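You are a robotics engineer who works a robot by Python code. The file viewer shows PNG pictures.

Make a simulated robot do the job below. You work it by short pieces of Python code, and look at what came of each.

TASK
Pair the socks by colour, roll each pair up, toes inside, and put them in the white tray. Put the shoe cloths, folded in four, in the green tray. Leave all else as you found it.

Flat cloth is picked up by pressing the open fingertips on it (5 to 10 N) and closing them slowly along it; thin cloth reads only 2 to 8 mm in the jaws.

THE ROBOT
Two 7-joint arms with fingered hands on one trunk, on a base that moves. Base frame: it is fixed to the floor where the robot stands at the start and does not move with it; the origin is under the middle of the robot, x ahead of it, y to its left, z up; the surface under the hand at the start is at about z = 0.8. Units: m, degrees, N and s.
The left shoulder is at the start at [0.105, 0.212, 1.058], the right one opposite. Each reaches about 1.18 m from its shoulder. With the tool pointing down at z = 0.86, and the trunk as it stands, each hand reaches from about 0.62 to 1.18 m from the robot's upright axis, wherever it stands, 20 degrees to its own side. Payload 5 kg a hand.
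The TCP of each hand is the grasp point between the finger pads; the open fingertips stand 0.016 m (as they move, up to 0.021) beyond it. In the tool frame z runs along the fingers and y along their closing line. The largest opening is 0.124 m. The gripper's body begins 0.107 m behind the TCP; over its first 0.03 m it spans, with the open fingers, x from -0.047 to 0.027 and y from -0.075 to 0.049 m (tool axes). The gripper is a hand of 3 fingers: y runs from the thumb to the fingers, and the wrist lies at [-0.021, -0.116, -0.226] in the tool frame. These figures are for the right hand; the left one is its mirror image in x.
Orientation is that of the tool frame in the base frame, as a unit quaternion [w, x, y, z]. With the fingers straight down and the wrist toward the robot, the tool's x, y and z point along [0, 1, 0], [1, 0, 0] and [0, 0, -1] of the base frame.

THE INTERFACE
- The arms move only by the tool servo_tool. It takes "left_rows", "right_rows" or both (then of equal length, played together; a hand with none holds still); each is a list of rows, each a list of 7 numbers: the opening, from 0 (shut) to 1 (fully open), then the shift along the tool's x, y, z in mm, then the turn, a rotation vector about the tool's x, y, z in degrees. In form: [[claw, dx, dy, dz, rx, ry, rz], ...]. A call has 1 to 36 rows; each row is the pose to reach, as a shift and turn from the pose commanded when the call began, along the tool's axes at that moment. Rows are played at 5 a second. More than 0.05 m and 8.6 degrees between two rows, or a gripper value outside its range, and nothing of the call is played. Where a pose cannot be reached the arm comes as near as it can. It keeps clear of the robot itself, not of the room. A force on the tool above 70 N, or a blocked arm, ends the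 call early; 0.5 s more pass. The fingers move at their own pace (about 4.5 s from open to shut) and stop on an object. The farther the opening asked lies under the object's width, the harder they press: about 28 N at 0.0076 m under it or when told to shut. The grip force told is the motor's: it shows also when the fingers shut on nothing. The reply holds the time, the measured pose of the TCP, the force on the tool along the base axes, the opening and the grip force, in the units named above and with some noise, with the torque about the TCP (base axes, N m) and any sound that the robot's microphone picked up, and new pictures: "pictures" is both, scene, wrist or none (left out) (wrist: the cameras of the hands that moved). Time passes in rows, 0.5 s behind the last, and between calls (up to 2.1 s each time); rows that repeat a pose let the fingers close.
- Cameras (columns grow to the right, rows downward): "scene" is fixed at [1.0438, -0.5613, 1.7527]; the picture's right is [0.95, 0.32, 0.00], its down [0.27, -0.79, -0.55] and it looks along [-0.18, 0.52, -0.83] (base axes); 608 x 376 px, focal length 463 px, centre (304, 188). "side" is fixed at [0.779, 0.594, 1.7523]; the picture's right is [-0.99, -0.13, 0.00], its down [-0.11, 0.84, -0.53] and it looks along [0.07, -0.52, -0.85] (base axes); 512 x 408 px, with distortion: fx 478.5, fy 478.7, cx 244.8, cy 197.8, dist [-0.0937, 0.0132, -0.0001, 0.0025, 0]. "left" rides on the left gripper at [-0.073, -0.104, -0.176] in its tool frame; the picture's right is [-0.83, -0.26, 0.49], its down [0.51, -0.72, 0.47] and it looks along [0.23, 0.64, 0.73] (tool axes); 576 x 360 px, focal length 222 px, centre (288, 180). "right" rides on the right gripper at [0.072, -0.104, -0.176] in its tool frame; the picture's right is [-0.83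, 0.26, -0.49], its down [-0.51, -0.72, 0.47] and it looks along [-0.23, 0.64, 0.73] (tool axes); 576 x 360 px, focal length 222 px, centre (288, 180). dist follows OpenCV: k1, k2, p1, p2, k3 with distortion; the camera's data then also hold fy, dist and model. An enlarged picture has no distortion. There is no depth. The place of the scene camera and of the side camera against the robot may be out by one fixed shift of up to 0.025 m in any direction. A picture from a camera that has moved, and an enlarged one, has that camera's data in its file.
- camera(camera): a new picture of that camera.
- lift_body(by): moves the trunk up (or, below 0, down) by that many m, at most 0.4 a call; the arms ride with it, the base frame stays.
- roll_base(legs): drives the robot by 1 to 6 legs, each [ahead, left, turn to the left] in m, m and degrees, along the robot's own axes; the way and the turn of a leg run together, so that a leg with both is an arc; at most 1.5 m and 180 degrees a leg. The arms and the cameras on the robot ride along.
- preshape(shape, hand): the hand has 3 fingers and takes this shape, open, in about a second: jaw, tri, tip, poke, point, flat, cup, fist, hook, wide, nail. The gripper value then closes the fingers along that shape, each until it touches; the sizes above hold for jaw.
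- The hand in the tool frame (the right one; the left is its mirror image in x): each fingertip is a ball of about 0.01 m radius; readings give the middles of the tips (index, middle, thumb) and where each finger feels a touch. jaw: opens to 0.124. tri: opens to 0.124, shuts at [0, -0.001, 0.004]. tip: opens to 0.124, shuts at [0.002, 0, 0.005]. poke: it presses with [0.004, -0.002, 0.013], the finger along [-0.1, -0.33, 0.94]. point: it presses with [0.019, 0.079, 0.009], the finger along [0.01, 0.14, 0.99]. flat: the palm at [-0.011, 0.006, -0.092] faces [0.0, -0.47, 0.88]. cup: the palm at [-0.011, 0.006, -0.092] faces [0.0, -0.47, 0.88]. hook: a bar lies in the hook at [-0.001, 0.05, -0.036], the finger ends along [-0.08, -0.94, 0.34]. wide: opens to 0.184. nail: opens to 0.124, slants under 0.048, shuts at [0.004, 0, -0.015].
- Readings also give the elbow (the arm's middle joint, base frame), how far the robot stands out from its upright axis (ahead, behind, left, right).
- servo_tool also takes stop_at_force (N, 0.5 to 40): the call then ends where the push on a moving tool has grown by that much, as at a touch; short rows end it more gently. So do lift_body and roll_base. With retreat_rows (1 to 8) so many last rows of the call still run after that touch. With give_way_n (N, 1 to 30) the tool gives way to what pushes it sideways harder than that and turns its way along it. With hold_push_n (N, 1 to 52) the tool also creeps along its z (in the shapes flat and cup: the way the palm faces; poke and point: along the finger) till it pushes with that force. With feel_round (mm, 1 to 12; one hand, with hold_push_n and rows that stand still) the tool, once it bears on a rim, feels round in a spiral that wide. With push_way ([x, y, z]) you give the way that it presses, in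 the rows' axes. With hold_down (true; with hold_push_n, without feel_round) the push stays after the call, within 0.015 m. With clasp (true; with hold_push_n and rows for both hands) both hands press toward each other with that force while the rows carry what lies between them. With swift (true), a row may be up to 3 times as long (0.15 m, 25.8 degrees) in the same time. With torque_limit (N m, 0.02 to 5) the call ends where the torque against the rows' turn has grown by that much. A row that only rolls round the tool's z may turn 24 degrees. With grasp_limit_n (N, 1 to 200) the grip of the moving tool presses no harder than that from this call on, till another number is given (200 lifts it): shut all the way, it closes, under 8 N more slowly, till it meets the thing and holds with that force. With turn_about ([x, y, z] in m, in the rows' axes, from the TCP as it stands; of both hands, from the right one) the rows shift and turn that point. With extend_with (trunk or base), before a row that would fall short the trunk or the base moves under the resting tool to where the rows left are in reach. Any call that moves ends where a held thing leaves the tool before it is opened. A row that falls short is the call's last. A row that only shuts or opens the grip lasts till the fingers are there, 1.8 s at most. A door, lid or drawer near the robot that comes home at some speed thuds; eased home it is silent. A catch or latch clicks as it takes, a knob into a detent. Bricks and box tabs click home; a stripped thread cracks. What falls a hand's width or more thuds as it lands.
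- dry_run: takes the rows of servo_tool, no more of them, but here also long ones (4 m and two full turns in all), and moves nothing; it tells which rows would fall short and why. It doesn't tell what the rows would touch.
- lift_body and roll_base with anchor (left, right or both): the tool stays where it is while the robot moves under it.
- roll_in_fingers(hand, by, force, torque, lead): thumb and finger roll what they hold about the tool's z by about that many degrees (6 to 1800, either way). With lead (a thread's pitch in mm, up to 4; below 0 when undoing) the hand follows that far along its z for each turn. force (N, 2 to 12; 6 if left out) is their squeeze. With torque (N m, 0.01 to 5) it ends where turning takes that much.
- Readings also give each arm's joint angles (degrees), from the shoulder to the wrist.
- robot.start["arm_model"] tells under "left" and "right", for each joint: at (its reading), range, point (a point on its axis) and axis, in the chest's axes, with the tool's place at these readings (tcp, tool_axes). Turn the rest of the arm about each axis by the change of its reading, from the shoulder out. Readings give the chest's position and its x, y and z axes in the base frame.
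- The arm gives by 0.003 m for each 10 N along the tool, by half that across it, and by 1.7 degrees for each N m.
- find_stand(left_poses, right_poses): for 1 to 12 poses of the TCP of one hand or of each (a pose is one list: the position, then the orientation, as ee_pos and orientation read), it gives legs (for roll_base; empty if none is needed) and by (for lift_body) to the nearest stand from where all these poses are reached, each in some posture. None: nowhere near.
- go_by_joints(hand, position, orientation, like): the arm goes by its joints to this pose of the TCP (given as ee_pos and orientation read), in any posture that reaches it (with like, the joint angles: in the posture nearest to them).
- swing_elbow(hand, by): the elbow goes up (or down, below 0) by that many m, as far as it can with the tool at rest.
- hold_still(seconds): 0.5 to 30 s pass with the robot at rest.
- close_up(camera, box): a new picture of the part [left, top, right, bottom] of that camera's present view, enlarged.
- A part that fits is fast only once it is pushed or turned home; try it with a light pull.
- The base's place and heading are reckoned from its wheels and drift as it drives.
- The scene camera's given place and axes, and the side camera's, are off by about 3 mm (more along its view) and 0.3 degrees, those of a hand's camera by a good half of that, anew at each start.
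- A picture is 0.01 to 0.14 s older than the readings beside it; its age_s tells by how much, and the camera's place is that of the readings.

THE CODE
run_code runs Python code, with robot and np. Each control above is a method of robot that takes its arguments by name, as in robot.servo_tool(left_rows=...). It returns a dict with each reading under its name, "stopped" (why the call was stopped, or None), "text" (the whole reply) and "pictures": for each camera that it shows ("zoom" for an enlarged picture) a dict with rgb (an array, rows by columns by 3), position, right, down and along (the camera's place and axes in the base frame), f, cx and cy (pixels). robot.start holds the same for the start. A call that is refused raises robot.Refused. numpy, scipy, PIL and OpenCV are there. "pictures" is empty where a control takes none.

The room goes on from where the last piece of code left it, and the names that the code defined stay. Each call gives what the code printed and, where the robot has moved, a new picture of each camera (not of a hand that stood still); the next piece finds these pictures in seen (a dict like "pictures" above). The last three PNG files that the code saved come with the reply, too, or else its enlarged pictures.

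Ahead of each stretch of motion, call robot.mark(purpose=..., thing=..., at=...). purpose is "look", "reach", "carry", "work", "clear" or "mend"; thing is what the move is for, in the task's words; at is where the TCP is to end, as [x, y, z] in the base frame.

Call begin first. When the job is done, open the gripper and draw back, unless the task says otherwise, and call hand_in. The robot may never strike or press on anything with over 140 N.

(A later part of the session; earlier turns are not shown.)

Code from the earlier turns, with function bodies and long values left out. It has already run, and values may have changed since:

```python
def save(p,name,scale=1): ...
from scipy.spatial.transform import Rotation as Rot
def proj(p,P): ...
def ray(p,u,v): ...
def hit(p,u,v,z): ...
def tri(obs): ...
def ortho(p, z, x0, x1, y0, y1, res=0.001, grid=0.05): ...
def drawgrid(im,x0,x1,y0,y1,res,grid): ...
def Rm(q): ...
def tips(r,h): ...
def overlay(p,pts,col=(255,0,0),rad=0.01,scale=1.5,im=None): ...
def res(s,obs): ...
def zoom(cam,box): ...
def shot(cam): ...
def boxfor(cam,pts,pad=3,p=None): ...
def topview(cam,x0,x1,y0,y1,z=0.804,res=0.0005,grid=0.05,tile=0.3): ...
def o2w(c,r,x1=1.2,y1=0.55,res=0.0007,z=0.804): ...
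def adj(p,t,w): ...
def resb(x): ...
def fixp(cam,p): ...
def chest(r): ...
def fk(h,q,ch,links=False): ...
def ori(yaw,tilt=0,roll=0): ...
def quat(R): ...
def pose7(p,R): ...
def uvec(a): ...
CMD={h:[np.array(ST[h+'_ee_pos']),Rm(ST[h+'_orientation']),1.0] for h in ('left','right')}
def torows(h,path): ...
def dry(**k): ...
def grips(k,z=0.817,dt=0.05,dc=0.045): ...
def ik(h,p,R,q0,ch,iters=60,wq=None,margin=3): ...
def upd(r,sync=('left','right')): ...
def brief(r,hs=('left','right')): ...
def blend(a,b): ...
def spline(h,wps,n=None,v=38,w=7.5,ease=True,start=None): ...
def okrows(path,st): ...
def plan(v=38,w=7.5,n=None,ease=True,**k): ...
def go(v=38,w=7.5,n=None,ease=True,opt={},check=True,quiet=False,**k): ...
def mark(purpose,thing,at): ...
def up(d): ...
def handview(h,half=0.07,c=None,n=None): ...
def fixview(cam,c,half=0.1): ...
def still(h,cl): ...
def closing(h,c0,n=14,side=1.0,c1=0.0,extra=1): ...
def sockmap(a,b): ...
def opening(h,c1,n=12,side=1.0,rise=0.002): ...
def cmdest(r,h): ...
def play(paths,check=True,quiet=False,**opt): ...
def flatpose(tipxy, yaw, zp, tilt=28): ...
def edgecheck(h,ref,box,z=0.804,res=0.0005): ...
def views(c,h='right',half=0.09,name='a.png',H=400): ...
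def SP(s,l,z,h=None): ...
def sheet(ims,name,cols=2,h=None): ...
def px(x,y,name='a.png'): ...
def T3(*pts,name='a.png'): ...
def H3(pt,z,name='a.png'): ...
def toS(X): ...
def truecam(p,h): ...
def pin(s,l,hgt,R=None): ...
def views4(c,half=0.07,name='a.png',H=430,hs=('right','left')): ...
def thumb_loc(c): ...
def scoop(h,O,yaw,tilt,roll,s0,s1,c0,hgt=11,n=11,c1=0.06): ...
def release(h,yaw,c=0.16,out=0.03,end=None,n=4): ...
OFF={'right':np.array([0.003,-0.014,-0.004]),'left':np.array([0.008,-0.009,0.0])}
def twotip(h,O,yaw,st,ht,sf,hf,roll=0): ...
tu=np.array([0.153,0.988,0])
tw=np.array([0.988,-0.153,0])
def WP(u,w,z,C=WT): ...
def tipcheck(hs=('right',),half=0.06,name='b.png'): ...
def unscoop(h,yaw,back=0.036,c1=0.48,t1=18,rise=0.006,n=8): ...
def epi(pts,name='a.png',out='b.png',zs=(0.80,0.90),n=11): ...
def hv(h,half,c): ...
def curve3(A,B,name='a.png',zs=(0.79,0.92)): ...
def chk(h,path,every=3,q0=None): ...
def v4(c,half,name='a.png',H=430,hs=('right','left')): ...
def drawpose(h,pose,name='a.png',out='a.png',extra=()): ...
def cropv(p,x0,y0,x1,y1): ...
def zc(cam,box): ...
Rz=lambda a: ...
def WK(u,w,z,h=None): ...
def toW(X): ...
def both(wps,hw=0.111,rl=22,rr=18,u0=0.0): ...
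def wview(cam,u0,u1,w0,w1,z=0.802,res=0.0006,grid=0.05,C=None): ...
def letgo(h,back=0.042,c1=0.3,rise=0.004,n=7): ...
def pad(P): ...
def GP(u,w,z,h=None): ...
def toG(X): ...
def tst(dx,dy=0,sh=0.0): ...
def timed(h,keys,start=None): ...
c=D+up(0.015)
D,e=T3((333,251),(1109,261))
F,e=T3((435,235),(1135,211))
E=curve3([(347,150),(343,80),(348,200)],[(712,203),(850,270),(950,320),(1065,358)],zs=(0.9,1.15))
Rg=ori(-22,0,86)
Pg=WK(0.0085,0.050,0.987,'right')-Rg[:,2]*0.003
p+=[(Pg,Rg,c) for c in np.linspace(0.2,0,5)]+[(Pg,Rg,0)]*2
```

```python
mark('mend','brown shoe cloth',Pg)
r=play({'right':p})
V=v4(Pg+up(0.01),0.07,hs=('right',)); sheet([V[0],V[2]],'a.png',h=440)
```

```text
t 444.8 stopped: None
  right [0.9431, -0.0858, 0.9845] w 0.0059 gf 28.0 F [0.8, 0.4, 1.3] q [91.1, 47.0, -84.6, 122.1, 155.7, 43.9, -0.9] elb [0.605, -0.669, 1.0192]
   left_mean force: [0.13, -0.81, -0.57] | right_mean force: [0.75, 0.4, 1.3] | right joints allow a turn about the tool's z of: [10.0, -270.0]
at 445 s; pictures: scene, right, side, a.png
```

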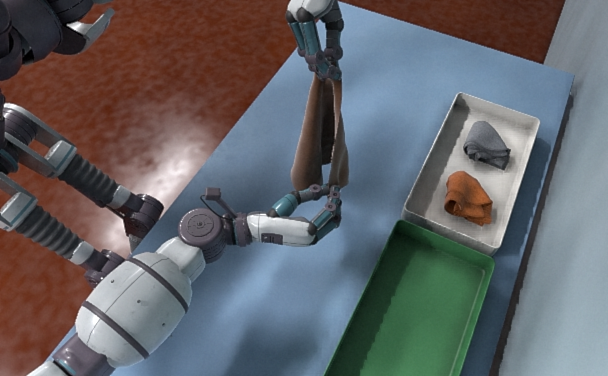

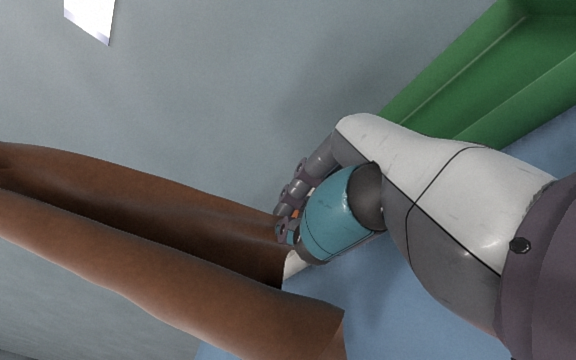

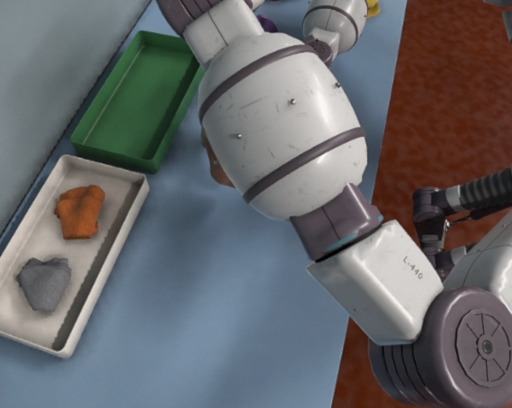

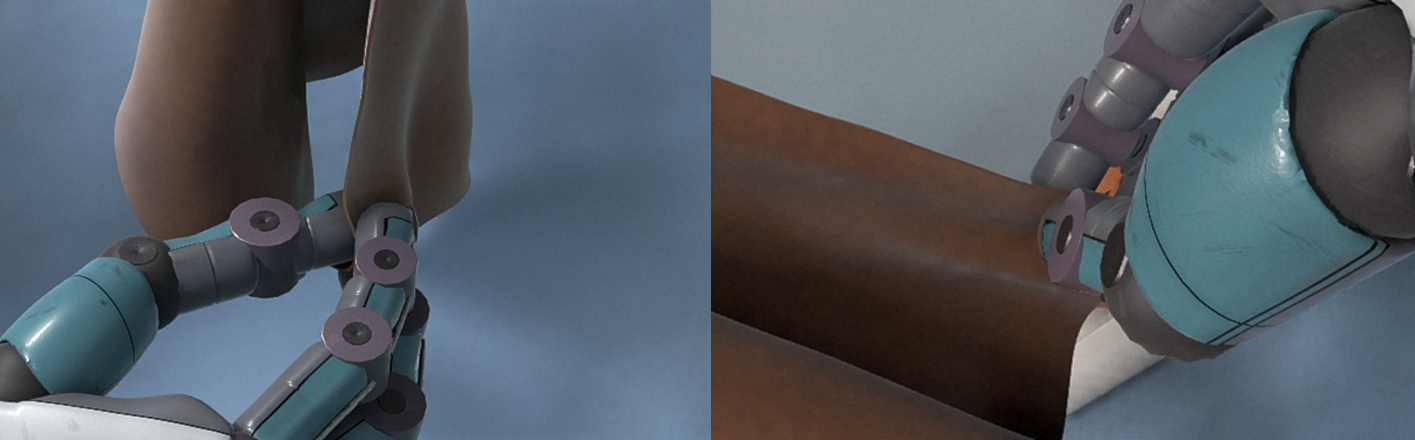

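```python
def Ls(tilt,psi,yaw=-99): return ori(yaw,tilt)@Rot.from_euler('z',psi,degrees=True).as_matrix()
u0=0.07; hw=0.126
pl=timed('left',[(8,WK(0.11,0.03,1.215,'left'),Ls(25,22,-112),0),(20,WK(u0+hw,0.065,1.125,'left'),Ls(55,45),0)])
pr=timed('right',[(6,WK(-0.02,0.055,1.02,'right'),ori(10,0,80),0),(13,WK(-0.045,0.06,1.09,'right'),ori(5,-2,42),0),(20,WK(u0-hw,0.065,1.125,'right'),ori(-9,-5,12),0)])
print([round(float(np.linalg.norm(a[0]-OFF['left']-b[0]+OFF['right'])),3) for a,b in zip(pl,pr)])
ql=chk('left',pl,4); qr=chk('right',pr,2); print(dry(left=pl,right=pr))
def both2(wps):
    return dict(left=[(WK(u0+hw,w,0.8+z,'left'),Ls(tl,ps),0) for w,z,t,tl,ps in wps],right=[(WK(u0-hw,w,0.8+z,'right'),ori(-9,t,12),0) for w,z,t,tl,ps in wps])
Q=both2([(0.073,0.29,-5,55,45),(-0.123,0.128,-8,55,45),(-0.025,0.088,-25,50,25),(0.036,0.027,-45,45,0)])
chk('left',Q['left'],1,ql); chk('right',Q['right'],1,qr)
```

```text
[0.254, 0.251, 0.247, 0.242, 0.238, 0.234, 0.23, 0.226, 0.221, 0.216, 0.214, 0.214, 0.217, 0.221, 0.227, 0.234, 0.241, 0.246, 0.25, 0.252]
0 [ 0.911 -0.016  1.237] [130.  52. -74.  97. 135. -72. -72.] err 0.0 0.0 elb [0.61 0.43 1.25] wr [0.913 0.155 1.426]
4 [0.925 0.008 1.228] [128.  45. -74.  82. 145. -90. -82.] err 0.0 0.0 elb [0.65 0.4  1.24] wr [1.001 0.172 1.407]
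8 [0.943 0.037 1.213] [ 125.   40.  -74.   68.  152. -105.  -89.] err 0.1 0.1 elb [0.68 0.36 1.23] wr [1.07  0.192 1.37 ]
12 [0.963 0.071 1.178] [ 119.   41.  -71.   64.  154. -108. -100.] err 0.0 0.0 elb [0.68 0.37 1.19] wr [1.09  0.249 1.308]
16 [0.981 0.101 1.14 ] [ 114.   41.  -68.   57.  157. -112. -112.] err 0.0 0.0 elb [0.68 0.37 1.16] wr [1.109 0.296 1.239]
19 [0.986 0.11  1.128] [ 111.   41.  -67.   56.  161. -112. -118.] err 2.2 1.4 elb [0.68 0.37 1.14] wr [1.11  0.316 1.204]
0 [ 0.943 -0.087  0.986] [ 93.  49. -85. 121. 156.  36.  -1.] err 0.0 0.0 elb [ 0.6  -0.68  1.03] wr [ 0.767 -0.271  0.984]
2 [ 0.944 -0.096  0.996] [ 97.  52. -86. 117. 158.  19.  -1.] err 0.0 0.0 elb [ 0.6  -0.7   1.06] wr [ 0.805 -0.309  1.001]
4 [ 0.945 -0.107  1.01 ] [102.  53. -87. 112. 160.   2.  -0.] err 0.0 0.0 elb [ 0.6  -0.7   1.09] wr [ 0.848 -0.342  1.024]
6 [ 0.945 -0.116  1.025] [ 117.   53. -100.  110.  159.   -3.    4.] err 0.0 0.0 elb [ 0.61 -0.7   1.16] wr [ 0.868 -0.355  1.066]
8 [ 0.946 -0.124  1.046] [ 141.   49. -124.  113.  161.    1.    9.] err 0.1 0.0 elb [ 0.62 -0.68  1.29] wr [ 0.862 -0.35   1.13 ]
10 [ 0.946 -0.132  1.069] [ 160.   40. -141.  114.  161.    2.   17.] err 0.1 0.0 elb [ 0.61 -0.63  1.41] wr [ 0.857 -0.336  1.192]
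12 [ 0.946 -0.138  1.087] [ 165.   36. -144.  112.  161.   -4.   17.] err 4.9 6.3 elb [ 0.6  -0.61  1.45] wr [ 0.871 -0.33   1.23 ]
14 [ 0.947 -0.142  1.101] [ 166.   34. -144.  108.  161.  -12.   18.] err 11.7 14.1 elb [ 0.6  -0.59  1.46] wr [ 0.893 -0.326  1.26 ]
16 [ 0.949 -0.146  1.113] [ 167.   30. -144.  108.  115.  -16.   67.] err 46.2 10.3 elb [ 0.61 -0.56  1.48] wr [ 0.891 -0.295  1.265]
18 [ 0.95  -0.149  1.121] [ 167.   24. -144.  100.  128.  -29.   57.] err 62.6 13.6 elb [ 0.63 -0.52  1.49] wr [ 0.93  -0.261  1.294]
19 [ 0.95  -0.149  1.122] [ 167.   19. -144.   95.  130.  -38.   57.] err 65.9 15.0 elb [ 0.64 -0.48  1.5 ] wr [ 0.949 -0.23   1.312]
every row is in reach
left fingertips at the last pose, as now bent (base frame): [[0.976, 0.111, 1.122], [0.994, 0.1, 1.134], [0.993, 0.112, 1.121]]
right fingertips at the last pose, as now bent (base frame): [[0.961, -0.141, 1.119], [0.954, -0.164, 1.116], [0.946, -0.147, 1.122]]
0 [0.994 0.108 1.093] [ 110.   41.  -70.   54.  161. -112. -122.] err 2.7 1.7 elb [0.68 0.37 1.13] wr [1.116 0.315 1.169]
1 [0.8   0.138 0.931] [  91.   63.  -71.   88.  159.  -99. -135.] err 0.2 0.0 elb [0.52 0.49 1.08] wr [0.931 0.344 1.006]
2 [0.897 0.123 0.891] [  93.   53.  -74.   72.  160.  -95. -120.] err 0.0 0.0 elb [0.58 0.44 1.05] wr [1.001 0.344 0.963]
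3 [0.958 0.114 0.83 ] [  92.   49.  -77.   64.  161.  -83. -105.] err 0.0 0.0 elb [0.6  0.42 1.04] wr [1.016 0.349 0.908]
0 [ 0.958 -0.15   1.087] [ 167.   21. -144.  103.  110.  -32.   76.] err 50.2 8.5 elb [ 0.63 -0.49  1.5 ] wr [ 0.912 -0.228  1.278]
1 [ 0.764 -0.121  0.925] [ 164.   18. -140.  136.   58.  -46.  141.] err 0.0 0.0 elb [ 0.65 -0.47  1.49] wr [ 0.67  -0.174  1.155]
2 [ 0.861 -0.136  0.885] [ 156.   20. -143.  114.   96.  -34.   97.] err 0.1 0.0 elb [ 0.69 -0.48  1.43] wr [ 0.837 -0.2    1.13 ]
3 [ 0.921 -0.145  0.824] [ 138.   23. -133.   89.  124.  -51.   63.] err 0.1 0.0 elb [ 0.74 -0.5   1.3 ] wr [ 0.98  -0.223  1.059]
at 445 s; pictures: scene, side
```

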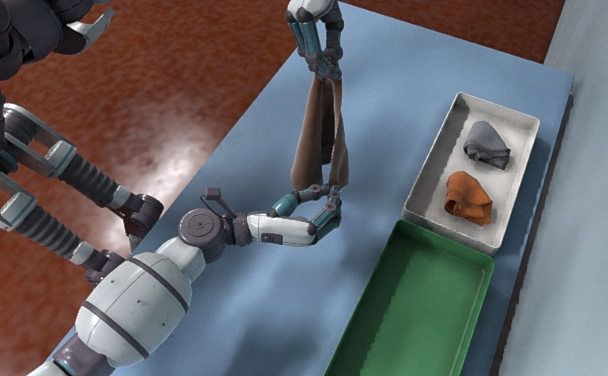

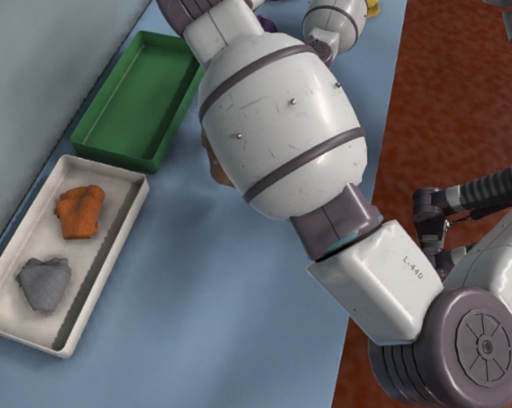

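```python
def Ls(tilt,psi,yaw=-92): return ori(yaw,tilt)@Rot.from_euler('z',psi,degrees=True).as_matrix()
pl=timed('left',[(8,WK(0.10,0.03,1.215,'left'),Ls(22,18,-112),0),(22,WK(u0+hw,0.065,1.125,'left'),Ls(55,32),0)])
pr=timed('right',[(7,WK(-0.025,0.07,1.01,'right'),ori(26,0,84),0),(15,WK(-0.05,0.07,1.085,'right'),ori(14,0,40),0),(22,WK(u0-hw,0.065,1.125,'right'),ori(-9,0,12),0)])
print([round(float(np.linalg.norm(a[0]-OFF['left']-b[0]+OFF['right'])),3) for a,b in zip(pl,pr)])
ql=chk('left',pl,5); qr=chk('right',pr,2); print(dry(left=pl,right=pr))
Q=both2([(0.073,0.29,-2,55,32),(-0.123,0.128,-8,55,32),(-0.025,0.088,-25,50,20),(0.036,0.027,-45,45,0)])
chk('left',Q['left'],1,ql); chk('right',Q['right'],1,qr)
```

```text
[0.255, 0.254, 0.252, 0.25, 0.248, 0.246, 0.244, 0.24, 0.236, 0.23, 0.225, 0.222, 0.22, 0.221, 0.223, 0.227, 0.232, 0.238, 0.243, 0.248, 0.251, 0.252]
0 [ 0.911 -0.017  1.237] [131.  52. -75.  97. 134. -72. -71.] err 0.0 0.0 elb [0.61 0.43 1.26] wr [0.912 0.153 1.426]
5 [0.929 0.008 1.225] [128.  43. -75.  79. 146. -93. -80.] err 0.0 0.0 elb [0.66 0.38 1.25] wr [1.016 0.166 1.405]
10 [0.949 0.041 1.201] [ 123.   42.  -73.   70.  152. -100.  -87.] err 0.1 0.1 elb [0.67 0.38 1.22] wr [1.062 0.211 1.352]
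15 [0.972 0.082 1.158] [116.  45. -70.  67. 156. -99. -97.] err 0.0 0.0 elb [0.66 0.4  1.17] wr [1.074 0.286 1.271]
20 [0.986 0.109 1.129] [ 107.   46.  -63.   64.  161.  -98. -105.] err 0.0 0.0 elb [0.64 0.4  1.12] wr [1.076 0.337 1.197]
21 [0.986 0.11  1.128] [ 105.   46.  -60.   64.  161.  -98. -105.] err 0.0 0.0 elb [0.64 0.4  1.11] wr [1.074 0.341 1.186]
0 [ 0.944 -0.087  0.985] [ 92.  49. -85. 120. 155.  33.   1.] err 0.0 0.0 elb [ 0.6  -0.68  1.03] wr [ 0.773 -0.275  0.981]
2 [ 0.949 -0.096  0.99 ] [ 93.  51. -81. 113. 152.  10.   5.] err 0.0 0.1 elb [ 0.59 -0.69  1.04] wr [ 0.828 -0.32   0.988]
4 [ 0.956 -0.109  0.998] [ 90.  49. -73. 104. 150. -13.   5.] err 0.0 0.0 elb [ 0.59 -0.68  1.03] wr [ 0.891 -0.355  0.998]
6 [ 0.959 -0.119  1.007] [ 92.  45. -70.  94. 152. -34.   2.] err 0.0 0.0 elb [ 0.62 -0.66  1.03] wr [ 0.955 -0.374  1.009]
8 [ 0.959 -0.127  1.021] [103.  49. -80.  99. 142. -29.  12.] err 0.1 0.0 elb [ 0.62 -0.68  1.09] wr [ 0.94  -0.376  1.069]
10 [ 0.958 -0.134  1.042] [118.  51. -93. 103. 130. -25.  26.] err 0.1 0.0 elb [ 0.62 -0.69  1.17] wr [ 0.923 -0.37   1.131]
12 [ 0.957 -0.14   1.064] [ 134.   50. -107.  107.  115.  -23.   43.] err 0.1 0.1 elb [ 0.62 -0.69  1.26] wr [ 0.903 -0.354  1.191]
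14 [ 0.956 -0.144  1.082] [ 147.   47. -118.  110.  100.  -25.   60.] err 0.1 0.1 elb [ 0.62 -0.67  1.33] wr [ 0.882 -0.329  1.241]
16 [ 0.954 -0.146  1.097] [ 156.   43. -124.  112.   89.  -30.   78.] err 0.0 0.0 elb [ 0.61 -0.65  1.39] wr [ 0.86  -0.297  1.279]
18 [ 0.952 -0.148  1.111] [ 162.   38. -126.  114.   84.  -39.   88.] err 0.0 0.0 elb [ 0.61 -0.62  1.43] wr [ 0.842 -0.261  1.311]
20 [ 0.95  -0.149  1.121] [ 165.   33. -127.  114.   83.  -48.   95.] err 0.0 0.0 elb [ 0.61 -0.58  1.47] wr [ 0.829 -0.22   1.333]
21 [ 0.95  -0.149  1.122] [ 167.   30. -128.  113.   83.  -53.   97.] err 0.0 0.0 elb [ 0.61 -0.56  1.48] wr [ 0.825 -0.198  1.338]
every row is in reach
left fingertips at the last pose, as now bent (base frame): [[0.975, 0.109, 1.124], [0.997, 0.102, 1.132], [0.991, 0.113, 1.12]]
right fingertips at the last pose, as now bent (base frame): [[0.961, -0.141, 1.12], [0.954, -0.164, 1.116], [0.946, -0.147, 1.122]]
0 [0.994 0.108 1.093] [ 103.   45.  -61.   61.  160.  -99. -108.] err 0.0 0.0 elb [0.65 0.4  1.1 ] wr [1.082 0.34  1.151]
1 [0.8   0.138 0.931] [  77.   66.  -56.   93.  161.  -88. -122.] err 0.1 0.0 elb [0.47 0.51 1.05] wr [0.888 0.37  0.989]
2 [0.897 0.123 0.891] [  82.   56.  -59.   78.  156.  -86. -112.] err 0.0 0.0 elb [0.54 0.46 1.02] wr [0.965 0.359 0.958]
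3 [0.958 0.114 0.83 ] [  83.   51.  -63.   70.  155.  -76. -100.] err 0.0 0.0 elb [0.56 0.43 1.01] wr [0.987 0.355 0.908]
0 [ 0.958 -0.15   1.087] [ 164.   29. -129.  112.   82.  -51.   98.] err 0.0 0.0 elb [ 0.63 -0.55  1.47] wr [ 0.84  -0.2    1.307]
1 [ 0.764 -0.121  0.925] [ 156.   26. -131.  136.   59.  -56.  133.] err 0.1 0.0 elb [ 0.67 -0.53  1.43] wr [ 0.67  -0.174  1.155]
2 [ 0.861 -0.136  0.885] [ 151.   26. -136.  114.   90.  -42.   98.] err 0.1 0.0 elb [ 0.69 -0.53  1.39] wr [ 0.836 -0.2    1.13 ]
3 [ 0.921 -0.145  0.824] [ 135.   25. -128.   89.  119.  -54.   65.] err 0.1 0.0 elb [ 0.73 -0.52  1.28] wr [ 0.98  -0.223  1.059]
at 445 s; pictures: scene, side
```

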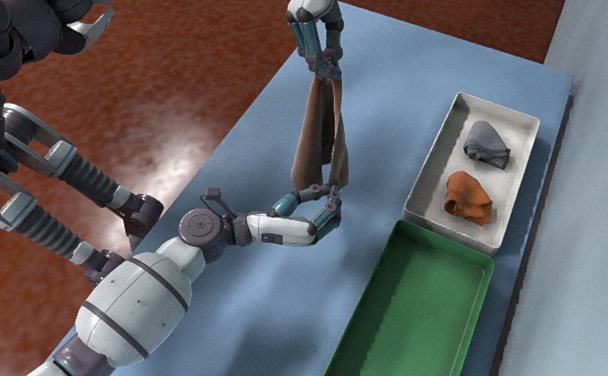

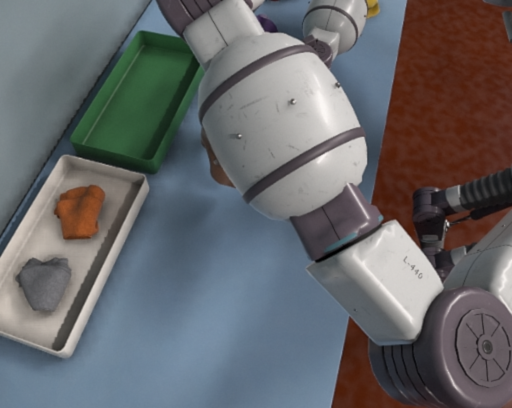

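```python
mark('work','brown shoe cloth',pr[-1][0])
r=play({'left':pl,'right':pr})
v4(WK(u0,0.06,1.0),0.21)
```

```text
t 450.2 stopped: None
  left [0.986, 0.1109, 1.1281] w 0.0 gf 28.1 F [0.0, -1.4, -0.9] q [99.3, 43.0, -47.1, 63.4, 153.2, -100.7, -99.4] elb [0.648, 0.388, 1.078]
  right [0.9496, -0.1484, 1.1208] w 0.005 gf 28.2 F [0.1, 0.1, 0.1] q [143.8, 38.2, -99.0, 113.3, 72.0, -74.3, 92.3] elb [0.6651, -0.6108, 1.34]
   left joints allow a turn about the tool's z of: [30.0, -290.0] | right joints allow a turn about the tool's z of: [130.0, -230.0]
at 451 s; pictures: scene, right, left, side, a.png
```

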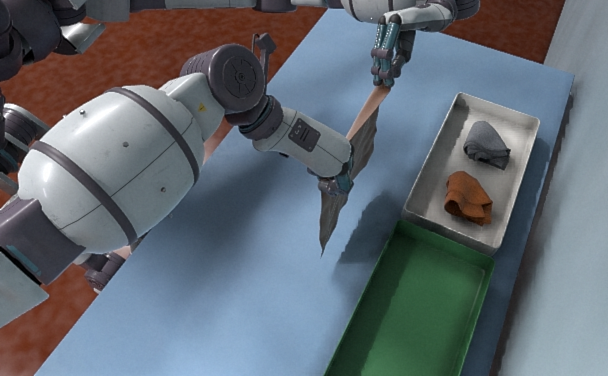

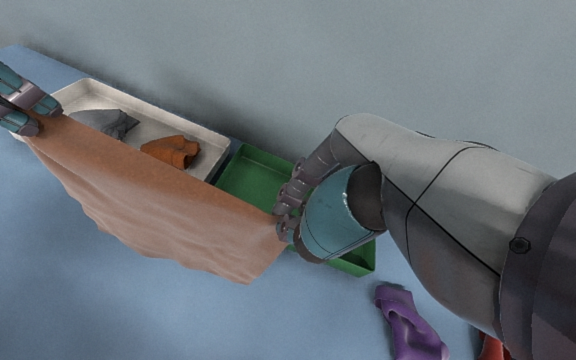

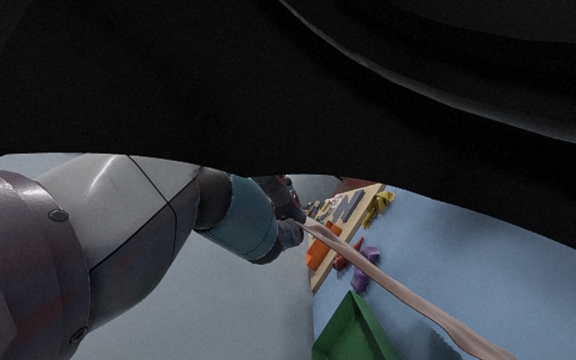

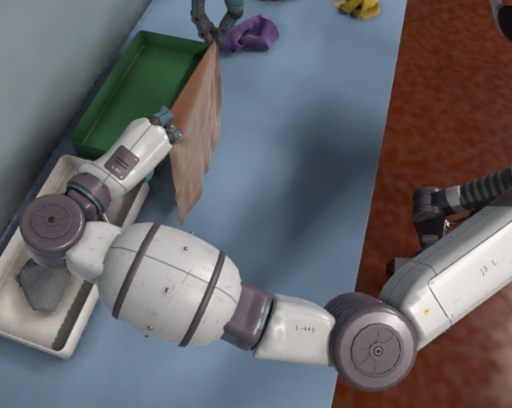

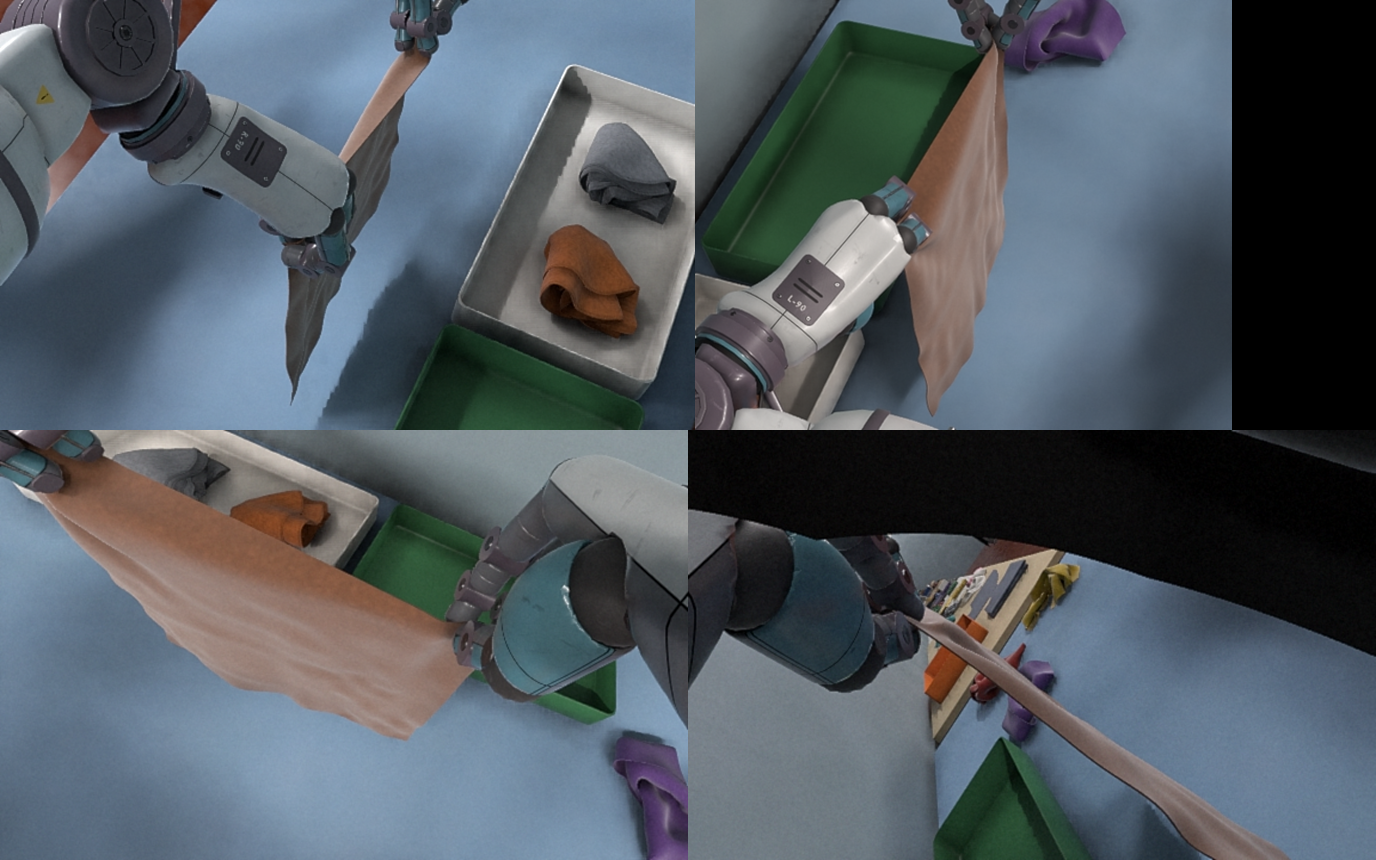

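```python
P=plan(v=24,**both2([(0.07,0.29,0,55,32),(0.022,0.245,0,55,32),(-0.048,0.19,-3,55,32),(-0.12,0.122,-6,55,30)])); print(len(P['left']))
chk('left',P['left'],7); chk('right',P['right'],7)
mark('work','brown shoe cloth',P['right'][-1][0])
r=play(P)
v4(WK(u0,-0.03,0.84),0.19)
save(np.hstack([wview(c,-0.13,0.27,-0.16,0.14) for c in ('side','scene')]),'b.png')
```

```text
15
0 [0.988 0.111 1.123] [  99.   43.  -47.   63.  153. -101. -100.] err 0.0 0.0 elb [0.65 0.39 1.08] wr [1.075 0.342 1.182]
7 [0.901 0.123 1.014] [  84.   53.  -46.   80.  155.  -95. -108.] err 0.0 0.0 elb [0.56 0.45 1.02] wr [0.989 0.354 1.073]
14 [0.803 0.138 0.925] [  69.   63.  -45.   92.  157.  -89. -117.] err 0.0 0.0 elb [0.46 0.5  1.02] wr [0.888 0.371 0.981]
0 [ 0.951 -0.149  1.116] [143.  38. -99. 113.  72. -74.  92.] err 0.0 0.0 elb [ 0.67 -0.61  1.34] wr [ 0.826 -0.198  1.332]
7 [ 0.864 -0.136  1.008] [ 138.   39. -103.  127.   62.  -75.  107.] err 0.0 0.0 elb [ 0.67 -0.62  1.3 ] wr [ 0.746 -0.186  1.228]
14 [ 0.767 -0.121  0.919] [ 131.   37. -107.  137.   54.  -79.  120.] err 0.0 0.0 elb [ 0.7  -0.6   1.25] wr [ 0.665 -0.173  1.146]
t 455.4 stopped: None
  left [0.8036, 0.1365, 0.9247] w 0.0 gf 28.4 F [0.2, -2.0, -0.6] q [65.2, 60.9, -39.5, 91.9, 154.7, -90.0, -114.8] elb [0.462, 0.4879, 0.998]
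  right [0.7672, -0.121, 0.92] w 0.005 gf 27.6 F [0.5, 0.5, -0.2] q [130.9, 37.1, -107.2, 136.7, 54.0, -78.5, 119.9] elb [0.695, -0.6039, 1.251]
   left joints allow a turn about the tool's z of: [80.0, -110.0] | right joints allow a turn about the tool's z of: [60.0, -70.0]
at 456 s; pictures: scene, right, left, side, a.png, b.png
```

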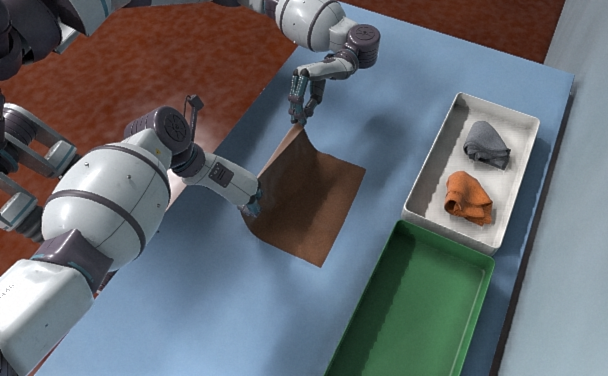

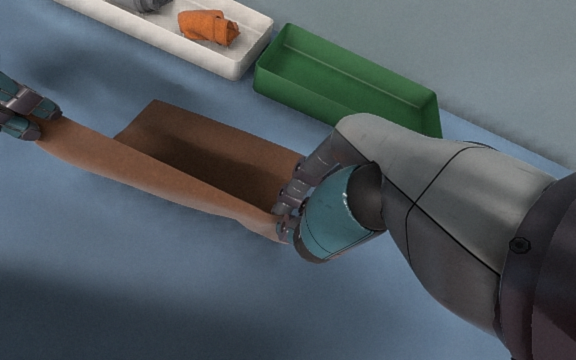

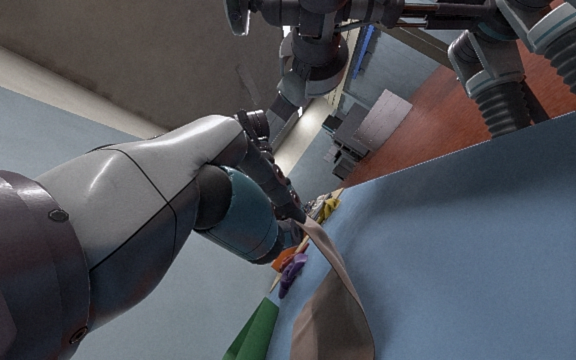

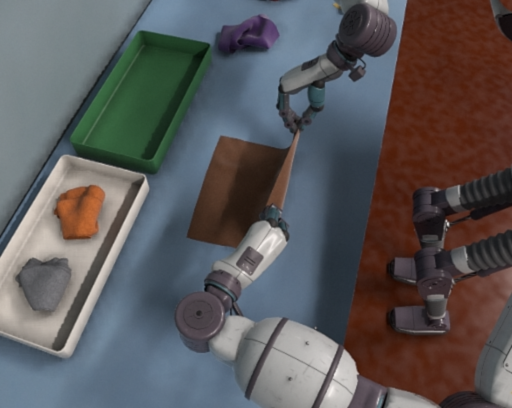

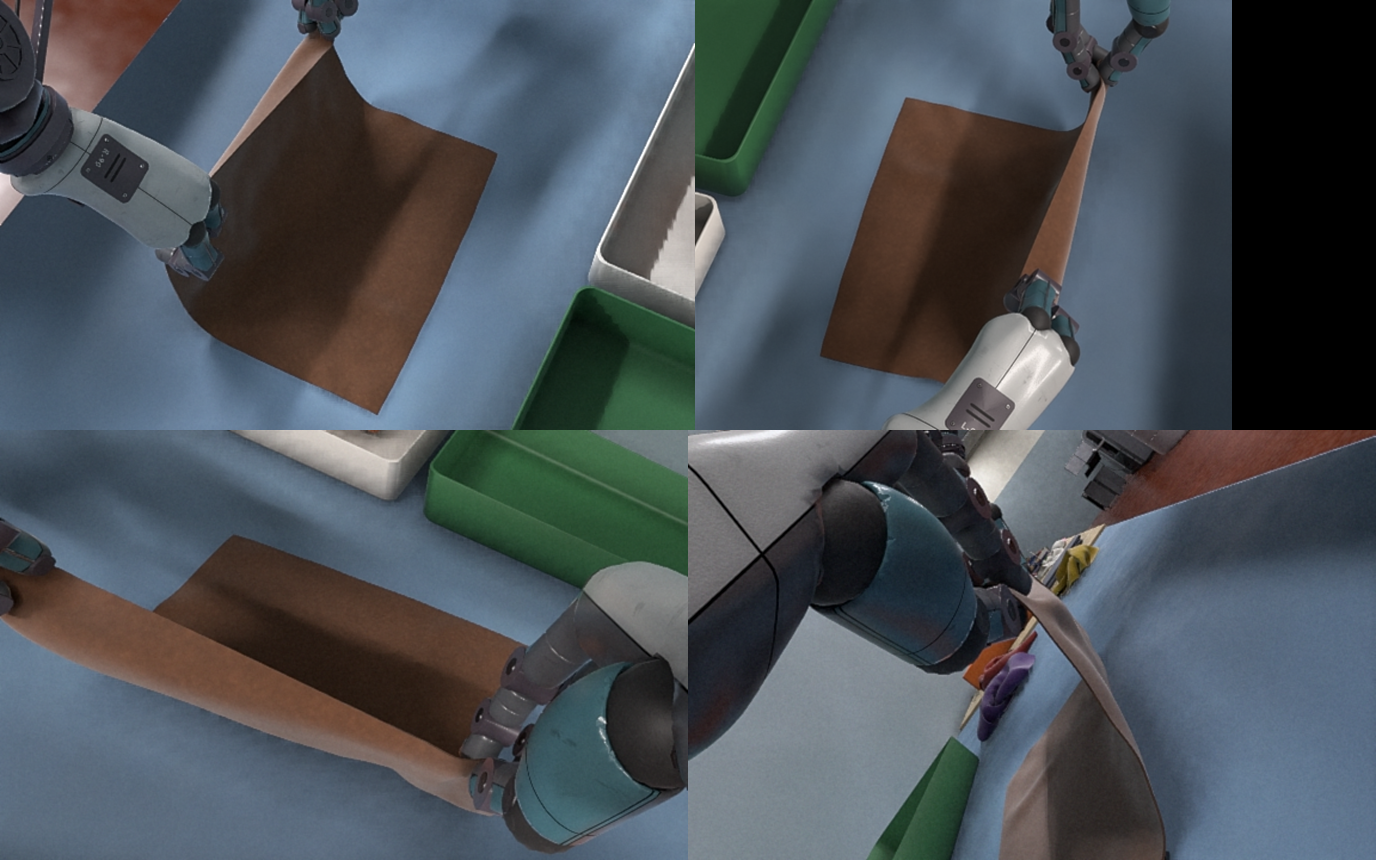

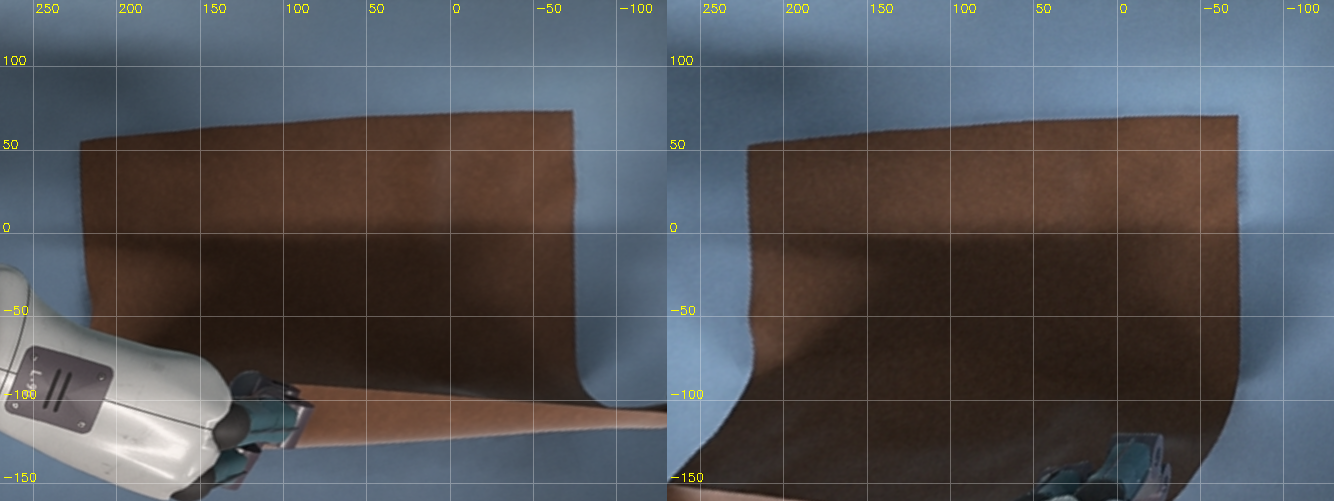

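```python
wl=[(WK(u,0.054-d,0.8+z,'left'),Ls(tl,ps),0) for u,d,z,tl,ps in [(0.197,0.14,0.110,54,26),(0.2,0.088,0.087,51,17),(0.202,0.047,0.054,48,8),(0.203,0.025,0.027,45,0)]]
wr=[(WK(-0.053,0.072-d,0.8+z,'right'),ori(-9,t,12),0) for d,z,t in [(0.147,0.110,-14),(0.094,0.087,-25),(0.054,0.054,-36),(0.034,0.027,-45)]]
P=plan(v=22,left=wl,right=wr); print(len(P['left']))
chk('left',P['left'],6); chk('right',P['right'],6)
mark('work','brown shoe cloth',P['right'][-1][0])
r=play(P)
v4(WK(u0,0.0,0.82),0.17)
save(np.hstack([wview(c,-0.13,0.27,-0.16,0.14) for c in ('side','scene')]),'b.png')
```

```text
11
0 [0.808 0.137 0.924] [  66.   61.  -40.   91.  155.  -90. -114.] err 0.0 0.0 elb [0.46 0.49 1.  ] wr [0.891 0.37  0.98 ]
6 [0.913 0.126 0.873] [  74.   52.  -46.   76.  149.  -85. -102.] err 0.0 0.0 elb [0.53 0.44 0.98] wr [0.966 0.367 0.937]
10 [0.952 0.122 0.83 ] [ 75.  49. -49.  71. 146. -79. -94.] err 0.0 0.0 elb [0.55 0.42 0.97] wr [0.982 0.363 0.908]
0 [ 0.772 -0.121  0.919] [ 131.   37. -107.  136.   55.  -78.  119.] err 0.0 0.0 elb [ 0.69 -0.6   1.25] wr [ 0.672 -0.174  1.147]
6 [ 0.884 -0.136  0.87 ] [ 126.   36. -106.  107.   84.  -66.   88.] err 0.0 0.0 elb [ 0.7  -0.6   1.22] wr [ 0.881 -0.204  1.115]
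10 [ 0.923 -0.142  0.824] [ 119.   31. -104.   89.  100.  -70.   71.] err 0.1 0.0 elb [ 0.72 -0.56  1.17] wr [ 0.983 -0.22   1.059]
t 458.2 stopped: None
  left [0.9521, 0.121, 0.8289] w 0.0 gf 27.4 F [-0.8, -3.5, 0.1] q [73.3, 47.7, -44.7, 70.3, 142.9, -80.3, -93.3] elb [0.5451, 0.4179, 0.9558]
  right [0.9232, -0.1417, 0.824] w 0.0047 gf 28.5 F [0.0, 2.8, 0.5] q [118.9, 31.4, -103.4, 88.5, 100.3, -69.9, 70.9] elb [0.7231, -0.562, 1.168]
   left joints allow a turn about the tool's z of: [90.0, -80.0] | right joints allow a turn about the tool's z of: [100.0, -150.0]
at 458 s; pictures: scene, right, left, side, a.png, b.png
```

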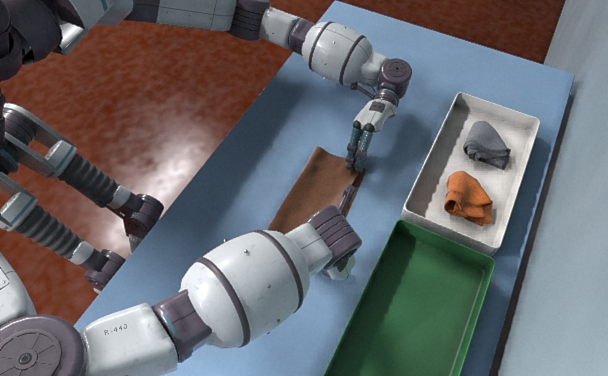

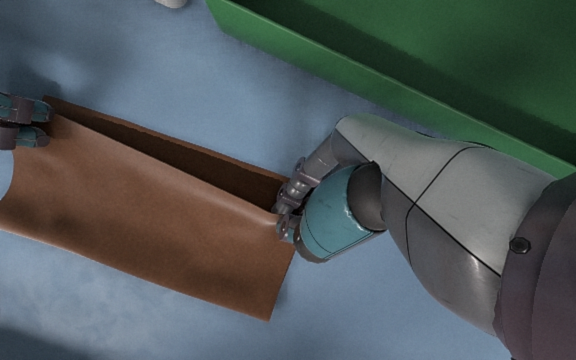

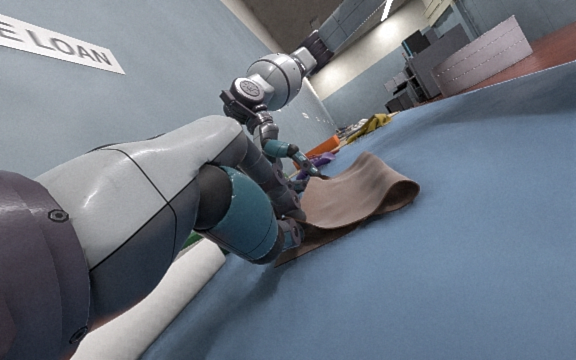

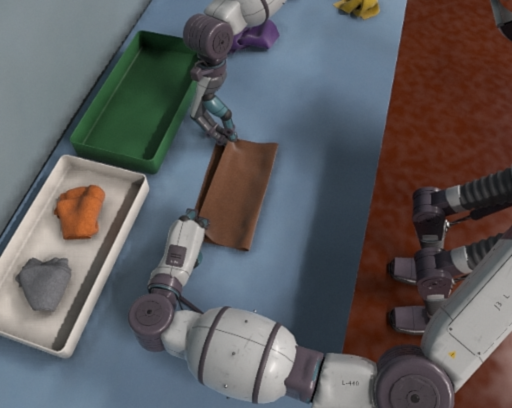

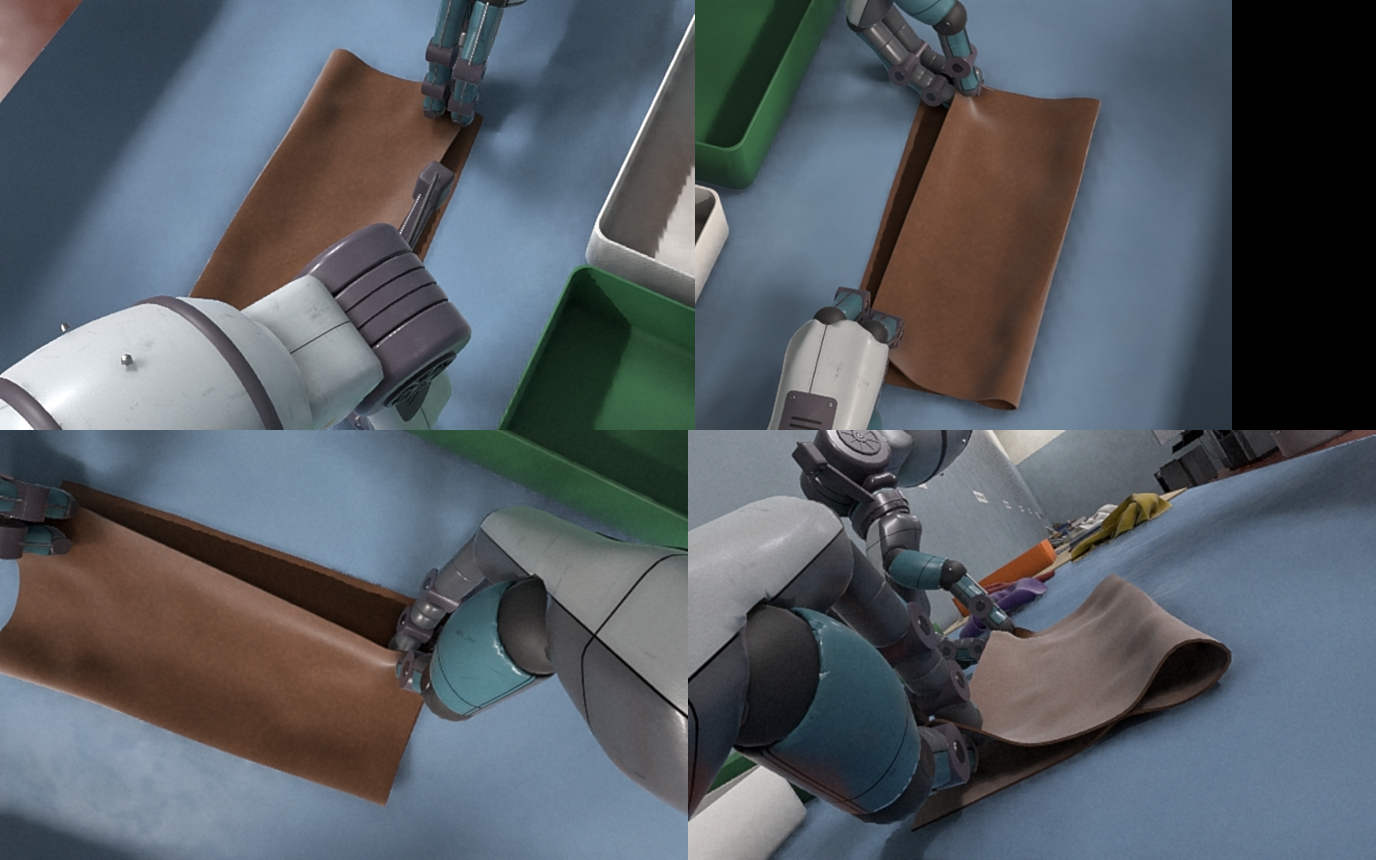

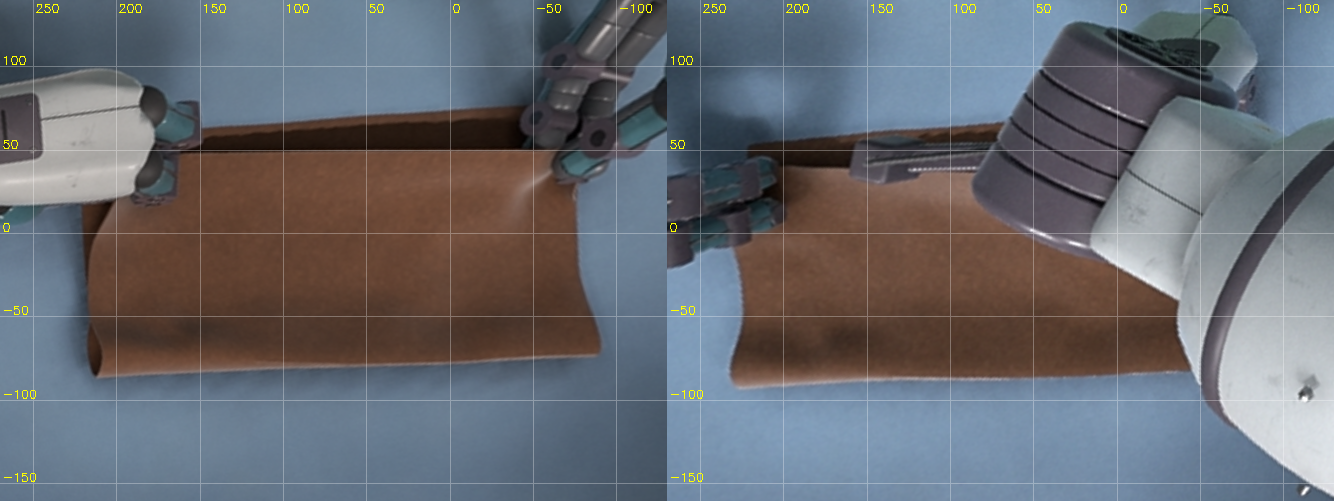

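```python
def letgo(h,d,back=0.04,c1=0.3,rise=0.004,n=7,under='thumb',start=None):
    p,R,_=start or CMD[h]; loc=(lambda c:thumb_loc(c)) if under=='thumb' else (lambda c:thumb_loc(c)*[1,-1,1])
    T0=p+R@loc(0.02); out=[]
    for k in np.linspace(0,1,n+1)[1:]:
        c=0.02+(c1-0.02)*k; b=max(0,(k-0.2)/0.8)**1.3
        out.append((T0+d*back*b+up(rise*b)-R@loc(c),R,c))
    return out
r0=spline('right',[(CMD['right'][0]+tw*0.010+tu*0.001,CMD['right'][1],0)],n=3); l0=spline('left',[(CMD['left'][0]-tu*0.001,CMD['left'][1],0)],n=3)
al=letgo('left',tu,back=0.036,c1=0.25,start=l0[-1]); ar=letgo('right',tw,back=0.032,c1=0.22,under='fingers',start=r0[-1])
bl=spline('left',[(al[-1][0]+tu*0.02+up(0.05),Ls(42,-8),0.3),(np.array([0.90,0.26,1.02]),ori(-25,5,-70),0.3)],start=al[-1],v=32)
br=spline('right',[(ar[-1][0]+tw*0.004+up(0.05),ori(0,-36,10),0.33),(WK(0.02,0.03,0.905,'right'),ori(42,-16,4),0.5),(WK(0.072,-0.004,0.875,'right'),ori(83,0,0),0.62)],start=ar[-1],v=30)
P=pad({'left':l0+al+bl,'right':r0+ar+br}); print(len(al),len(bl),len(br))
mark('clear','brown shoe cloth',br[-1][0])
r=play(P)
save(np.hstack([wview(c,-0.13,0.27,-0.16,0.14) for c in ('side','scene')]),'b.png')
v4(WK(u0,0.0,0.81),0.16,hs=('right','left'))
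```

```text
7 14 17
t 464.2 stopped: None
  left [0.8997, 0.2603, 1.0199] w 0.0357 gf 0.0 F [0.2, -1.3, -1.3] q [70.4, 69.3, -37.4, 83.1, 149.6, -70.3, -9.5] elb [0.4391, 0.5199, 1.061]
  right [0.901, -0.0126, 0.872] w 0.0747 gf 0.1 F [-0.1, -0.4, 0.2] q [115.7, 27.9, -94.5, 98.8, 94.0, -47.8, -15.7] elb [0.7339, -0.5349, 1.1481]
   left joints allow a turn about the tool's z of: [80.0, -150.0] | right joints allow a turn about the tool's z of: [170.0, -160.0]
at 464 s; pictures: scene, right, left, side, b.png, a.png
```

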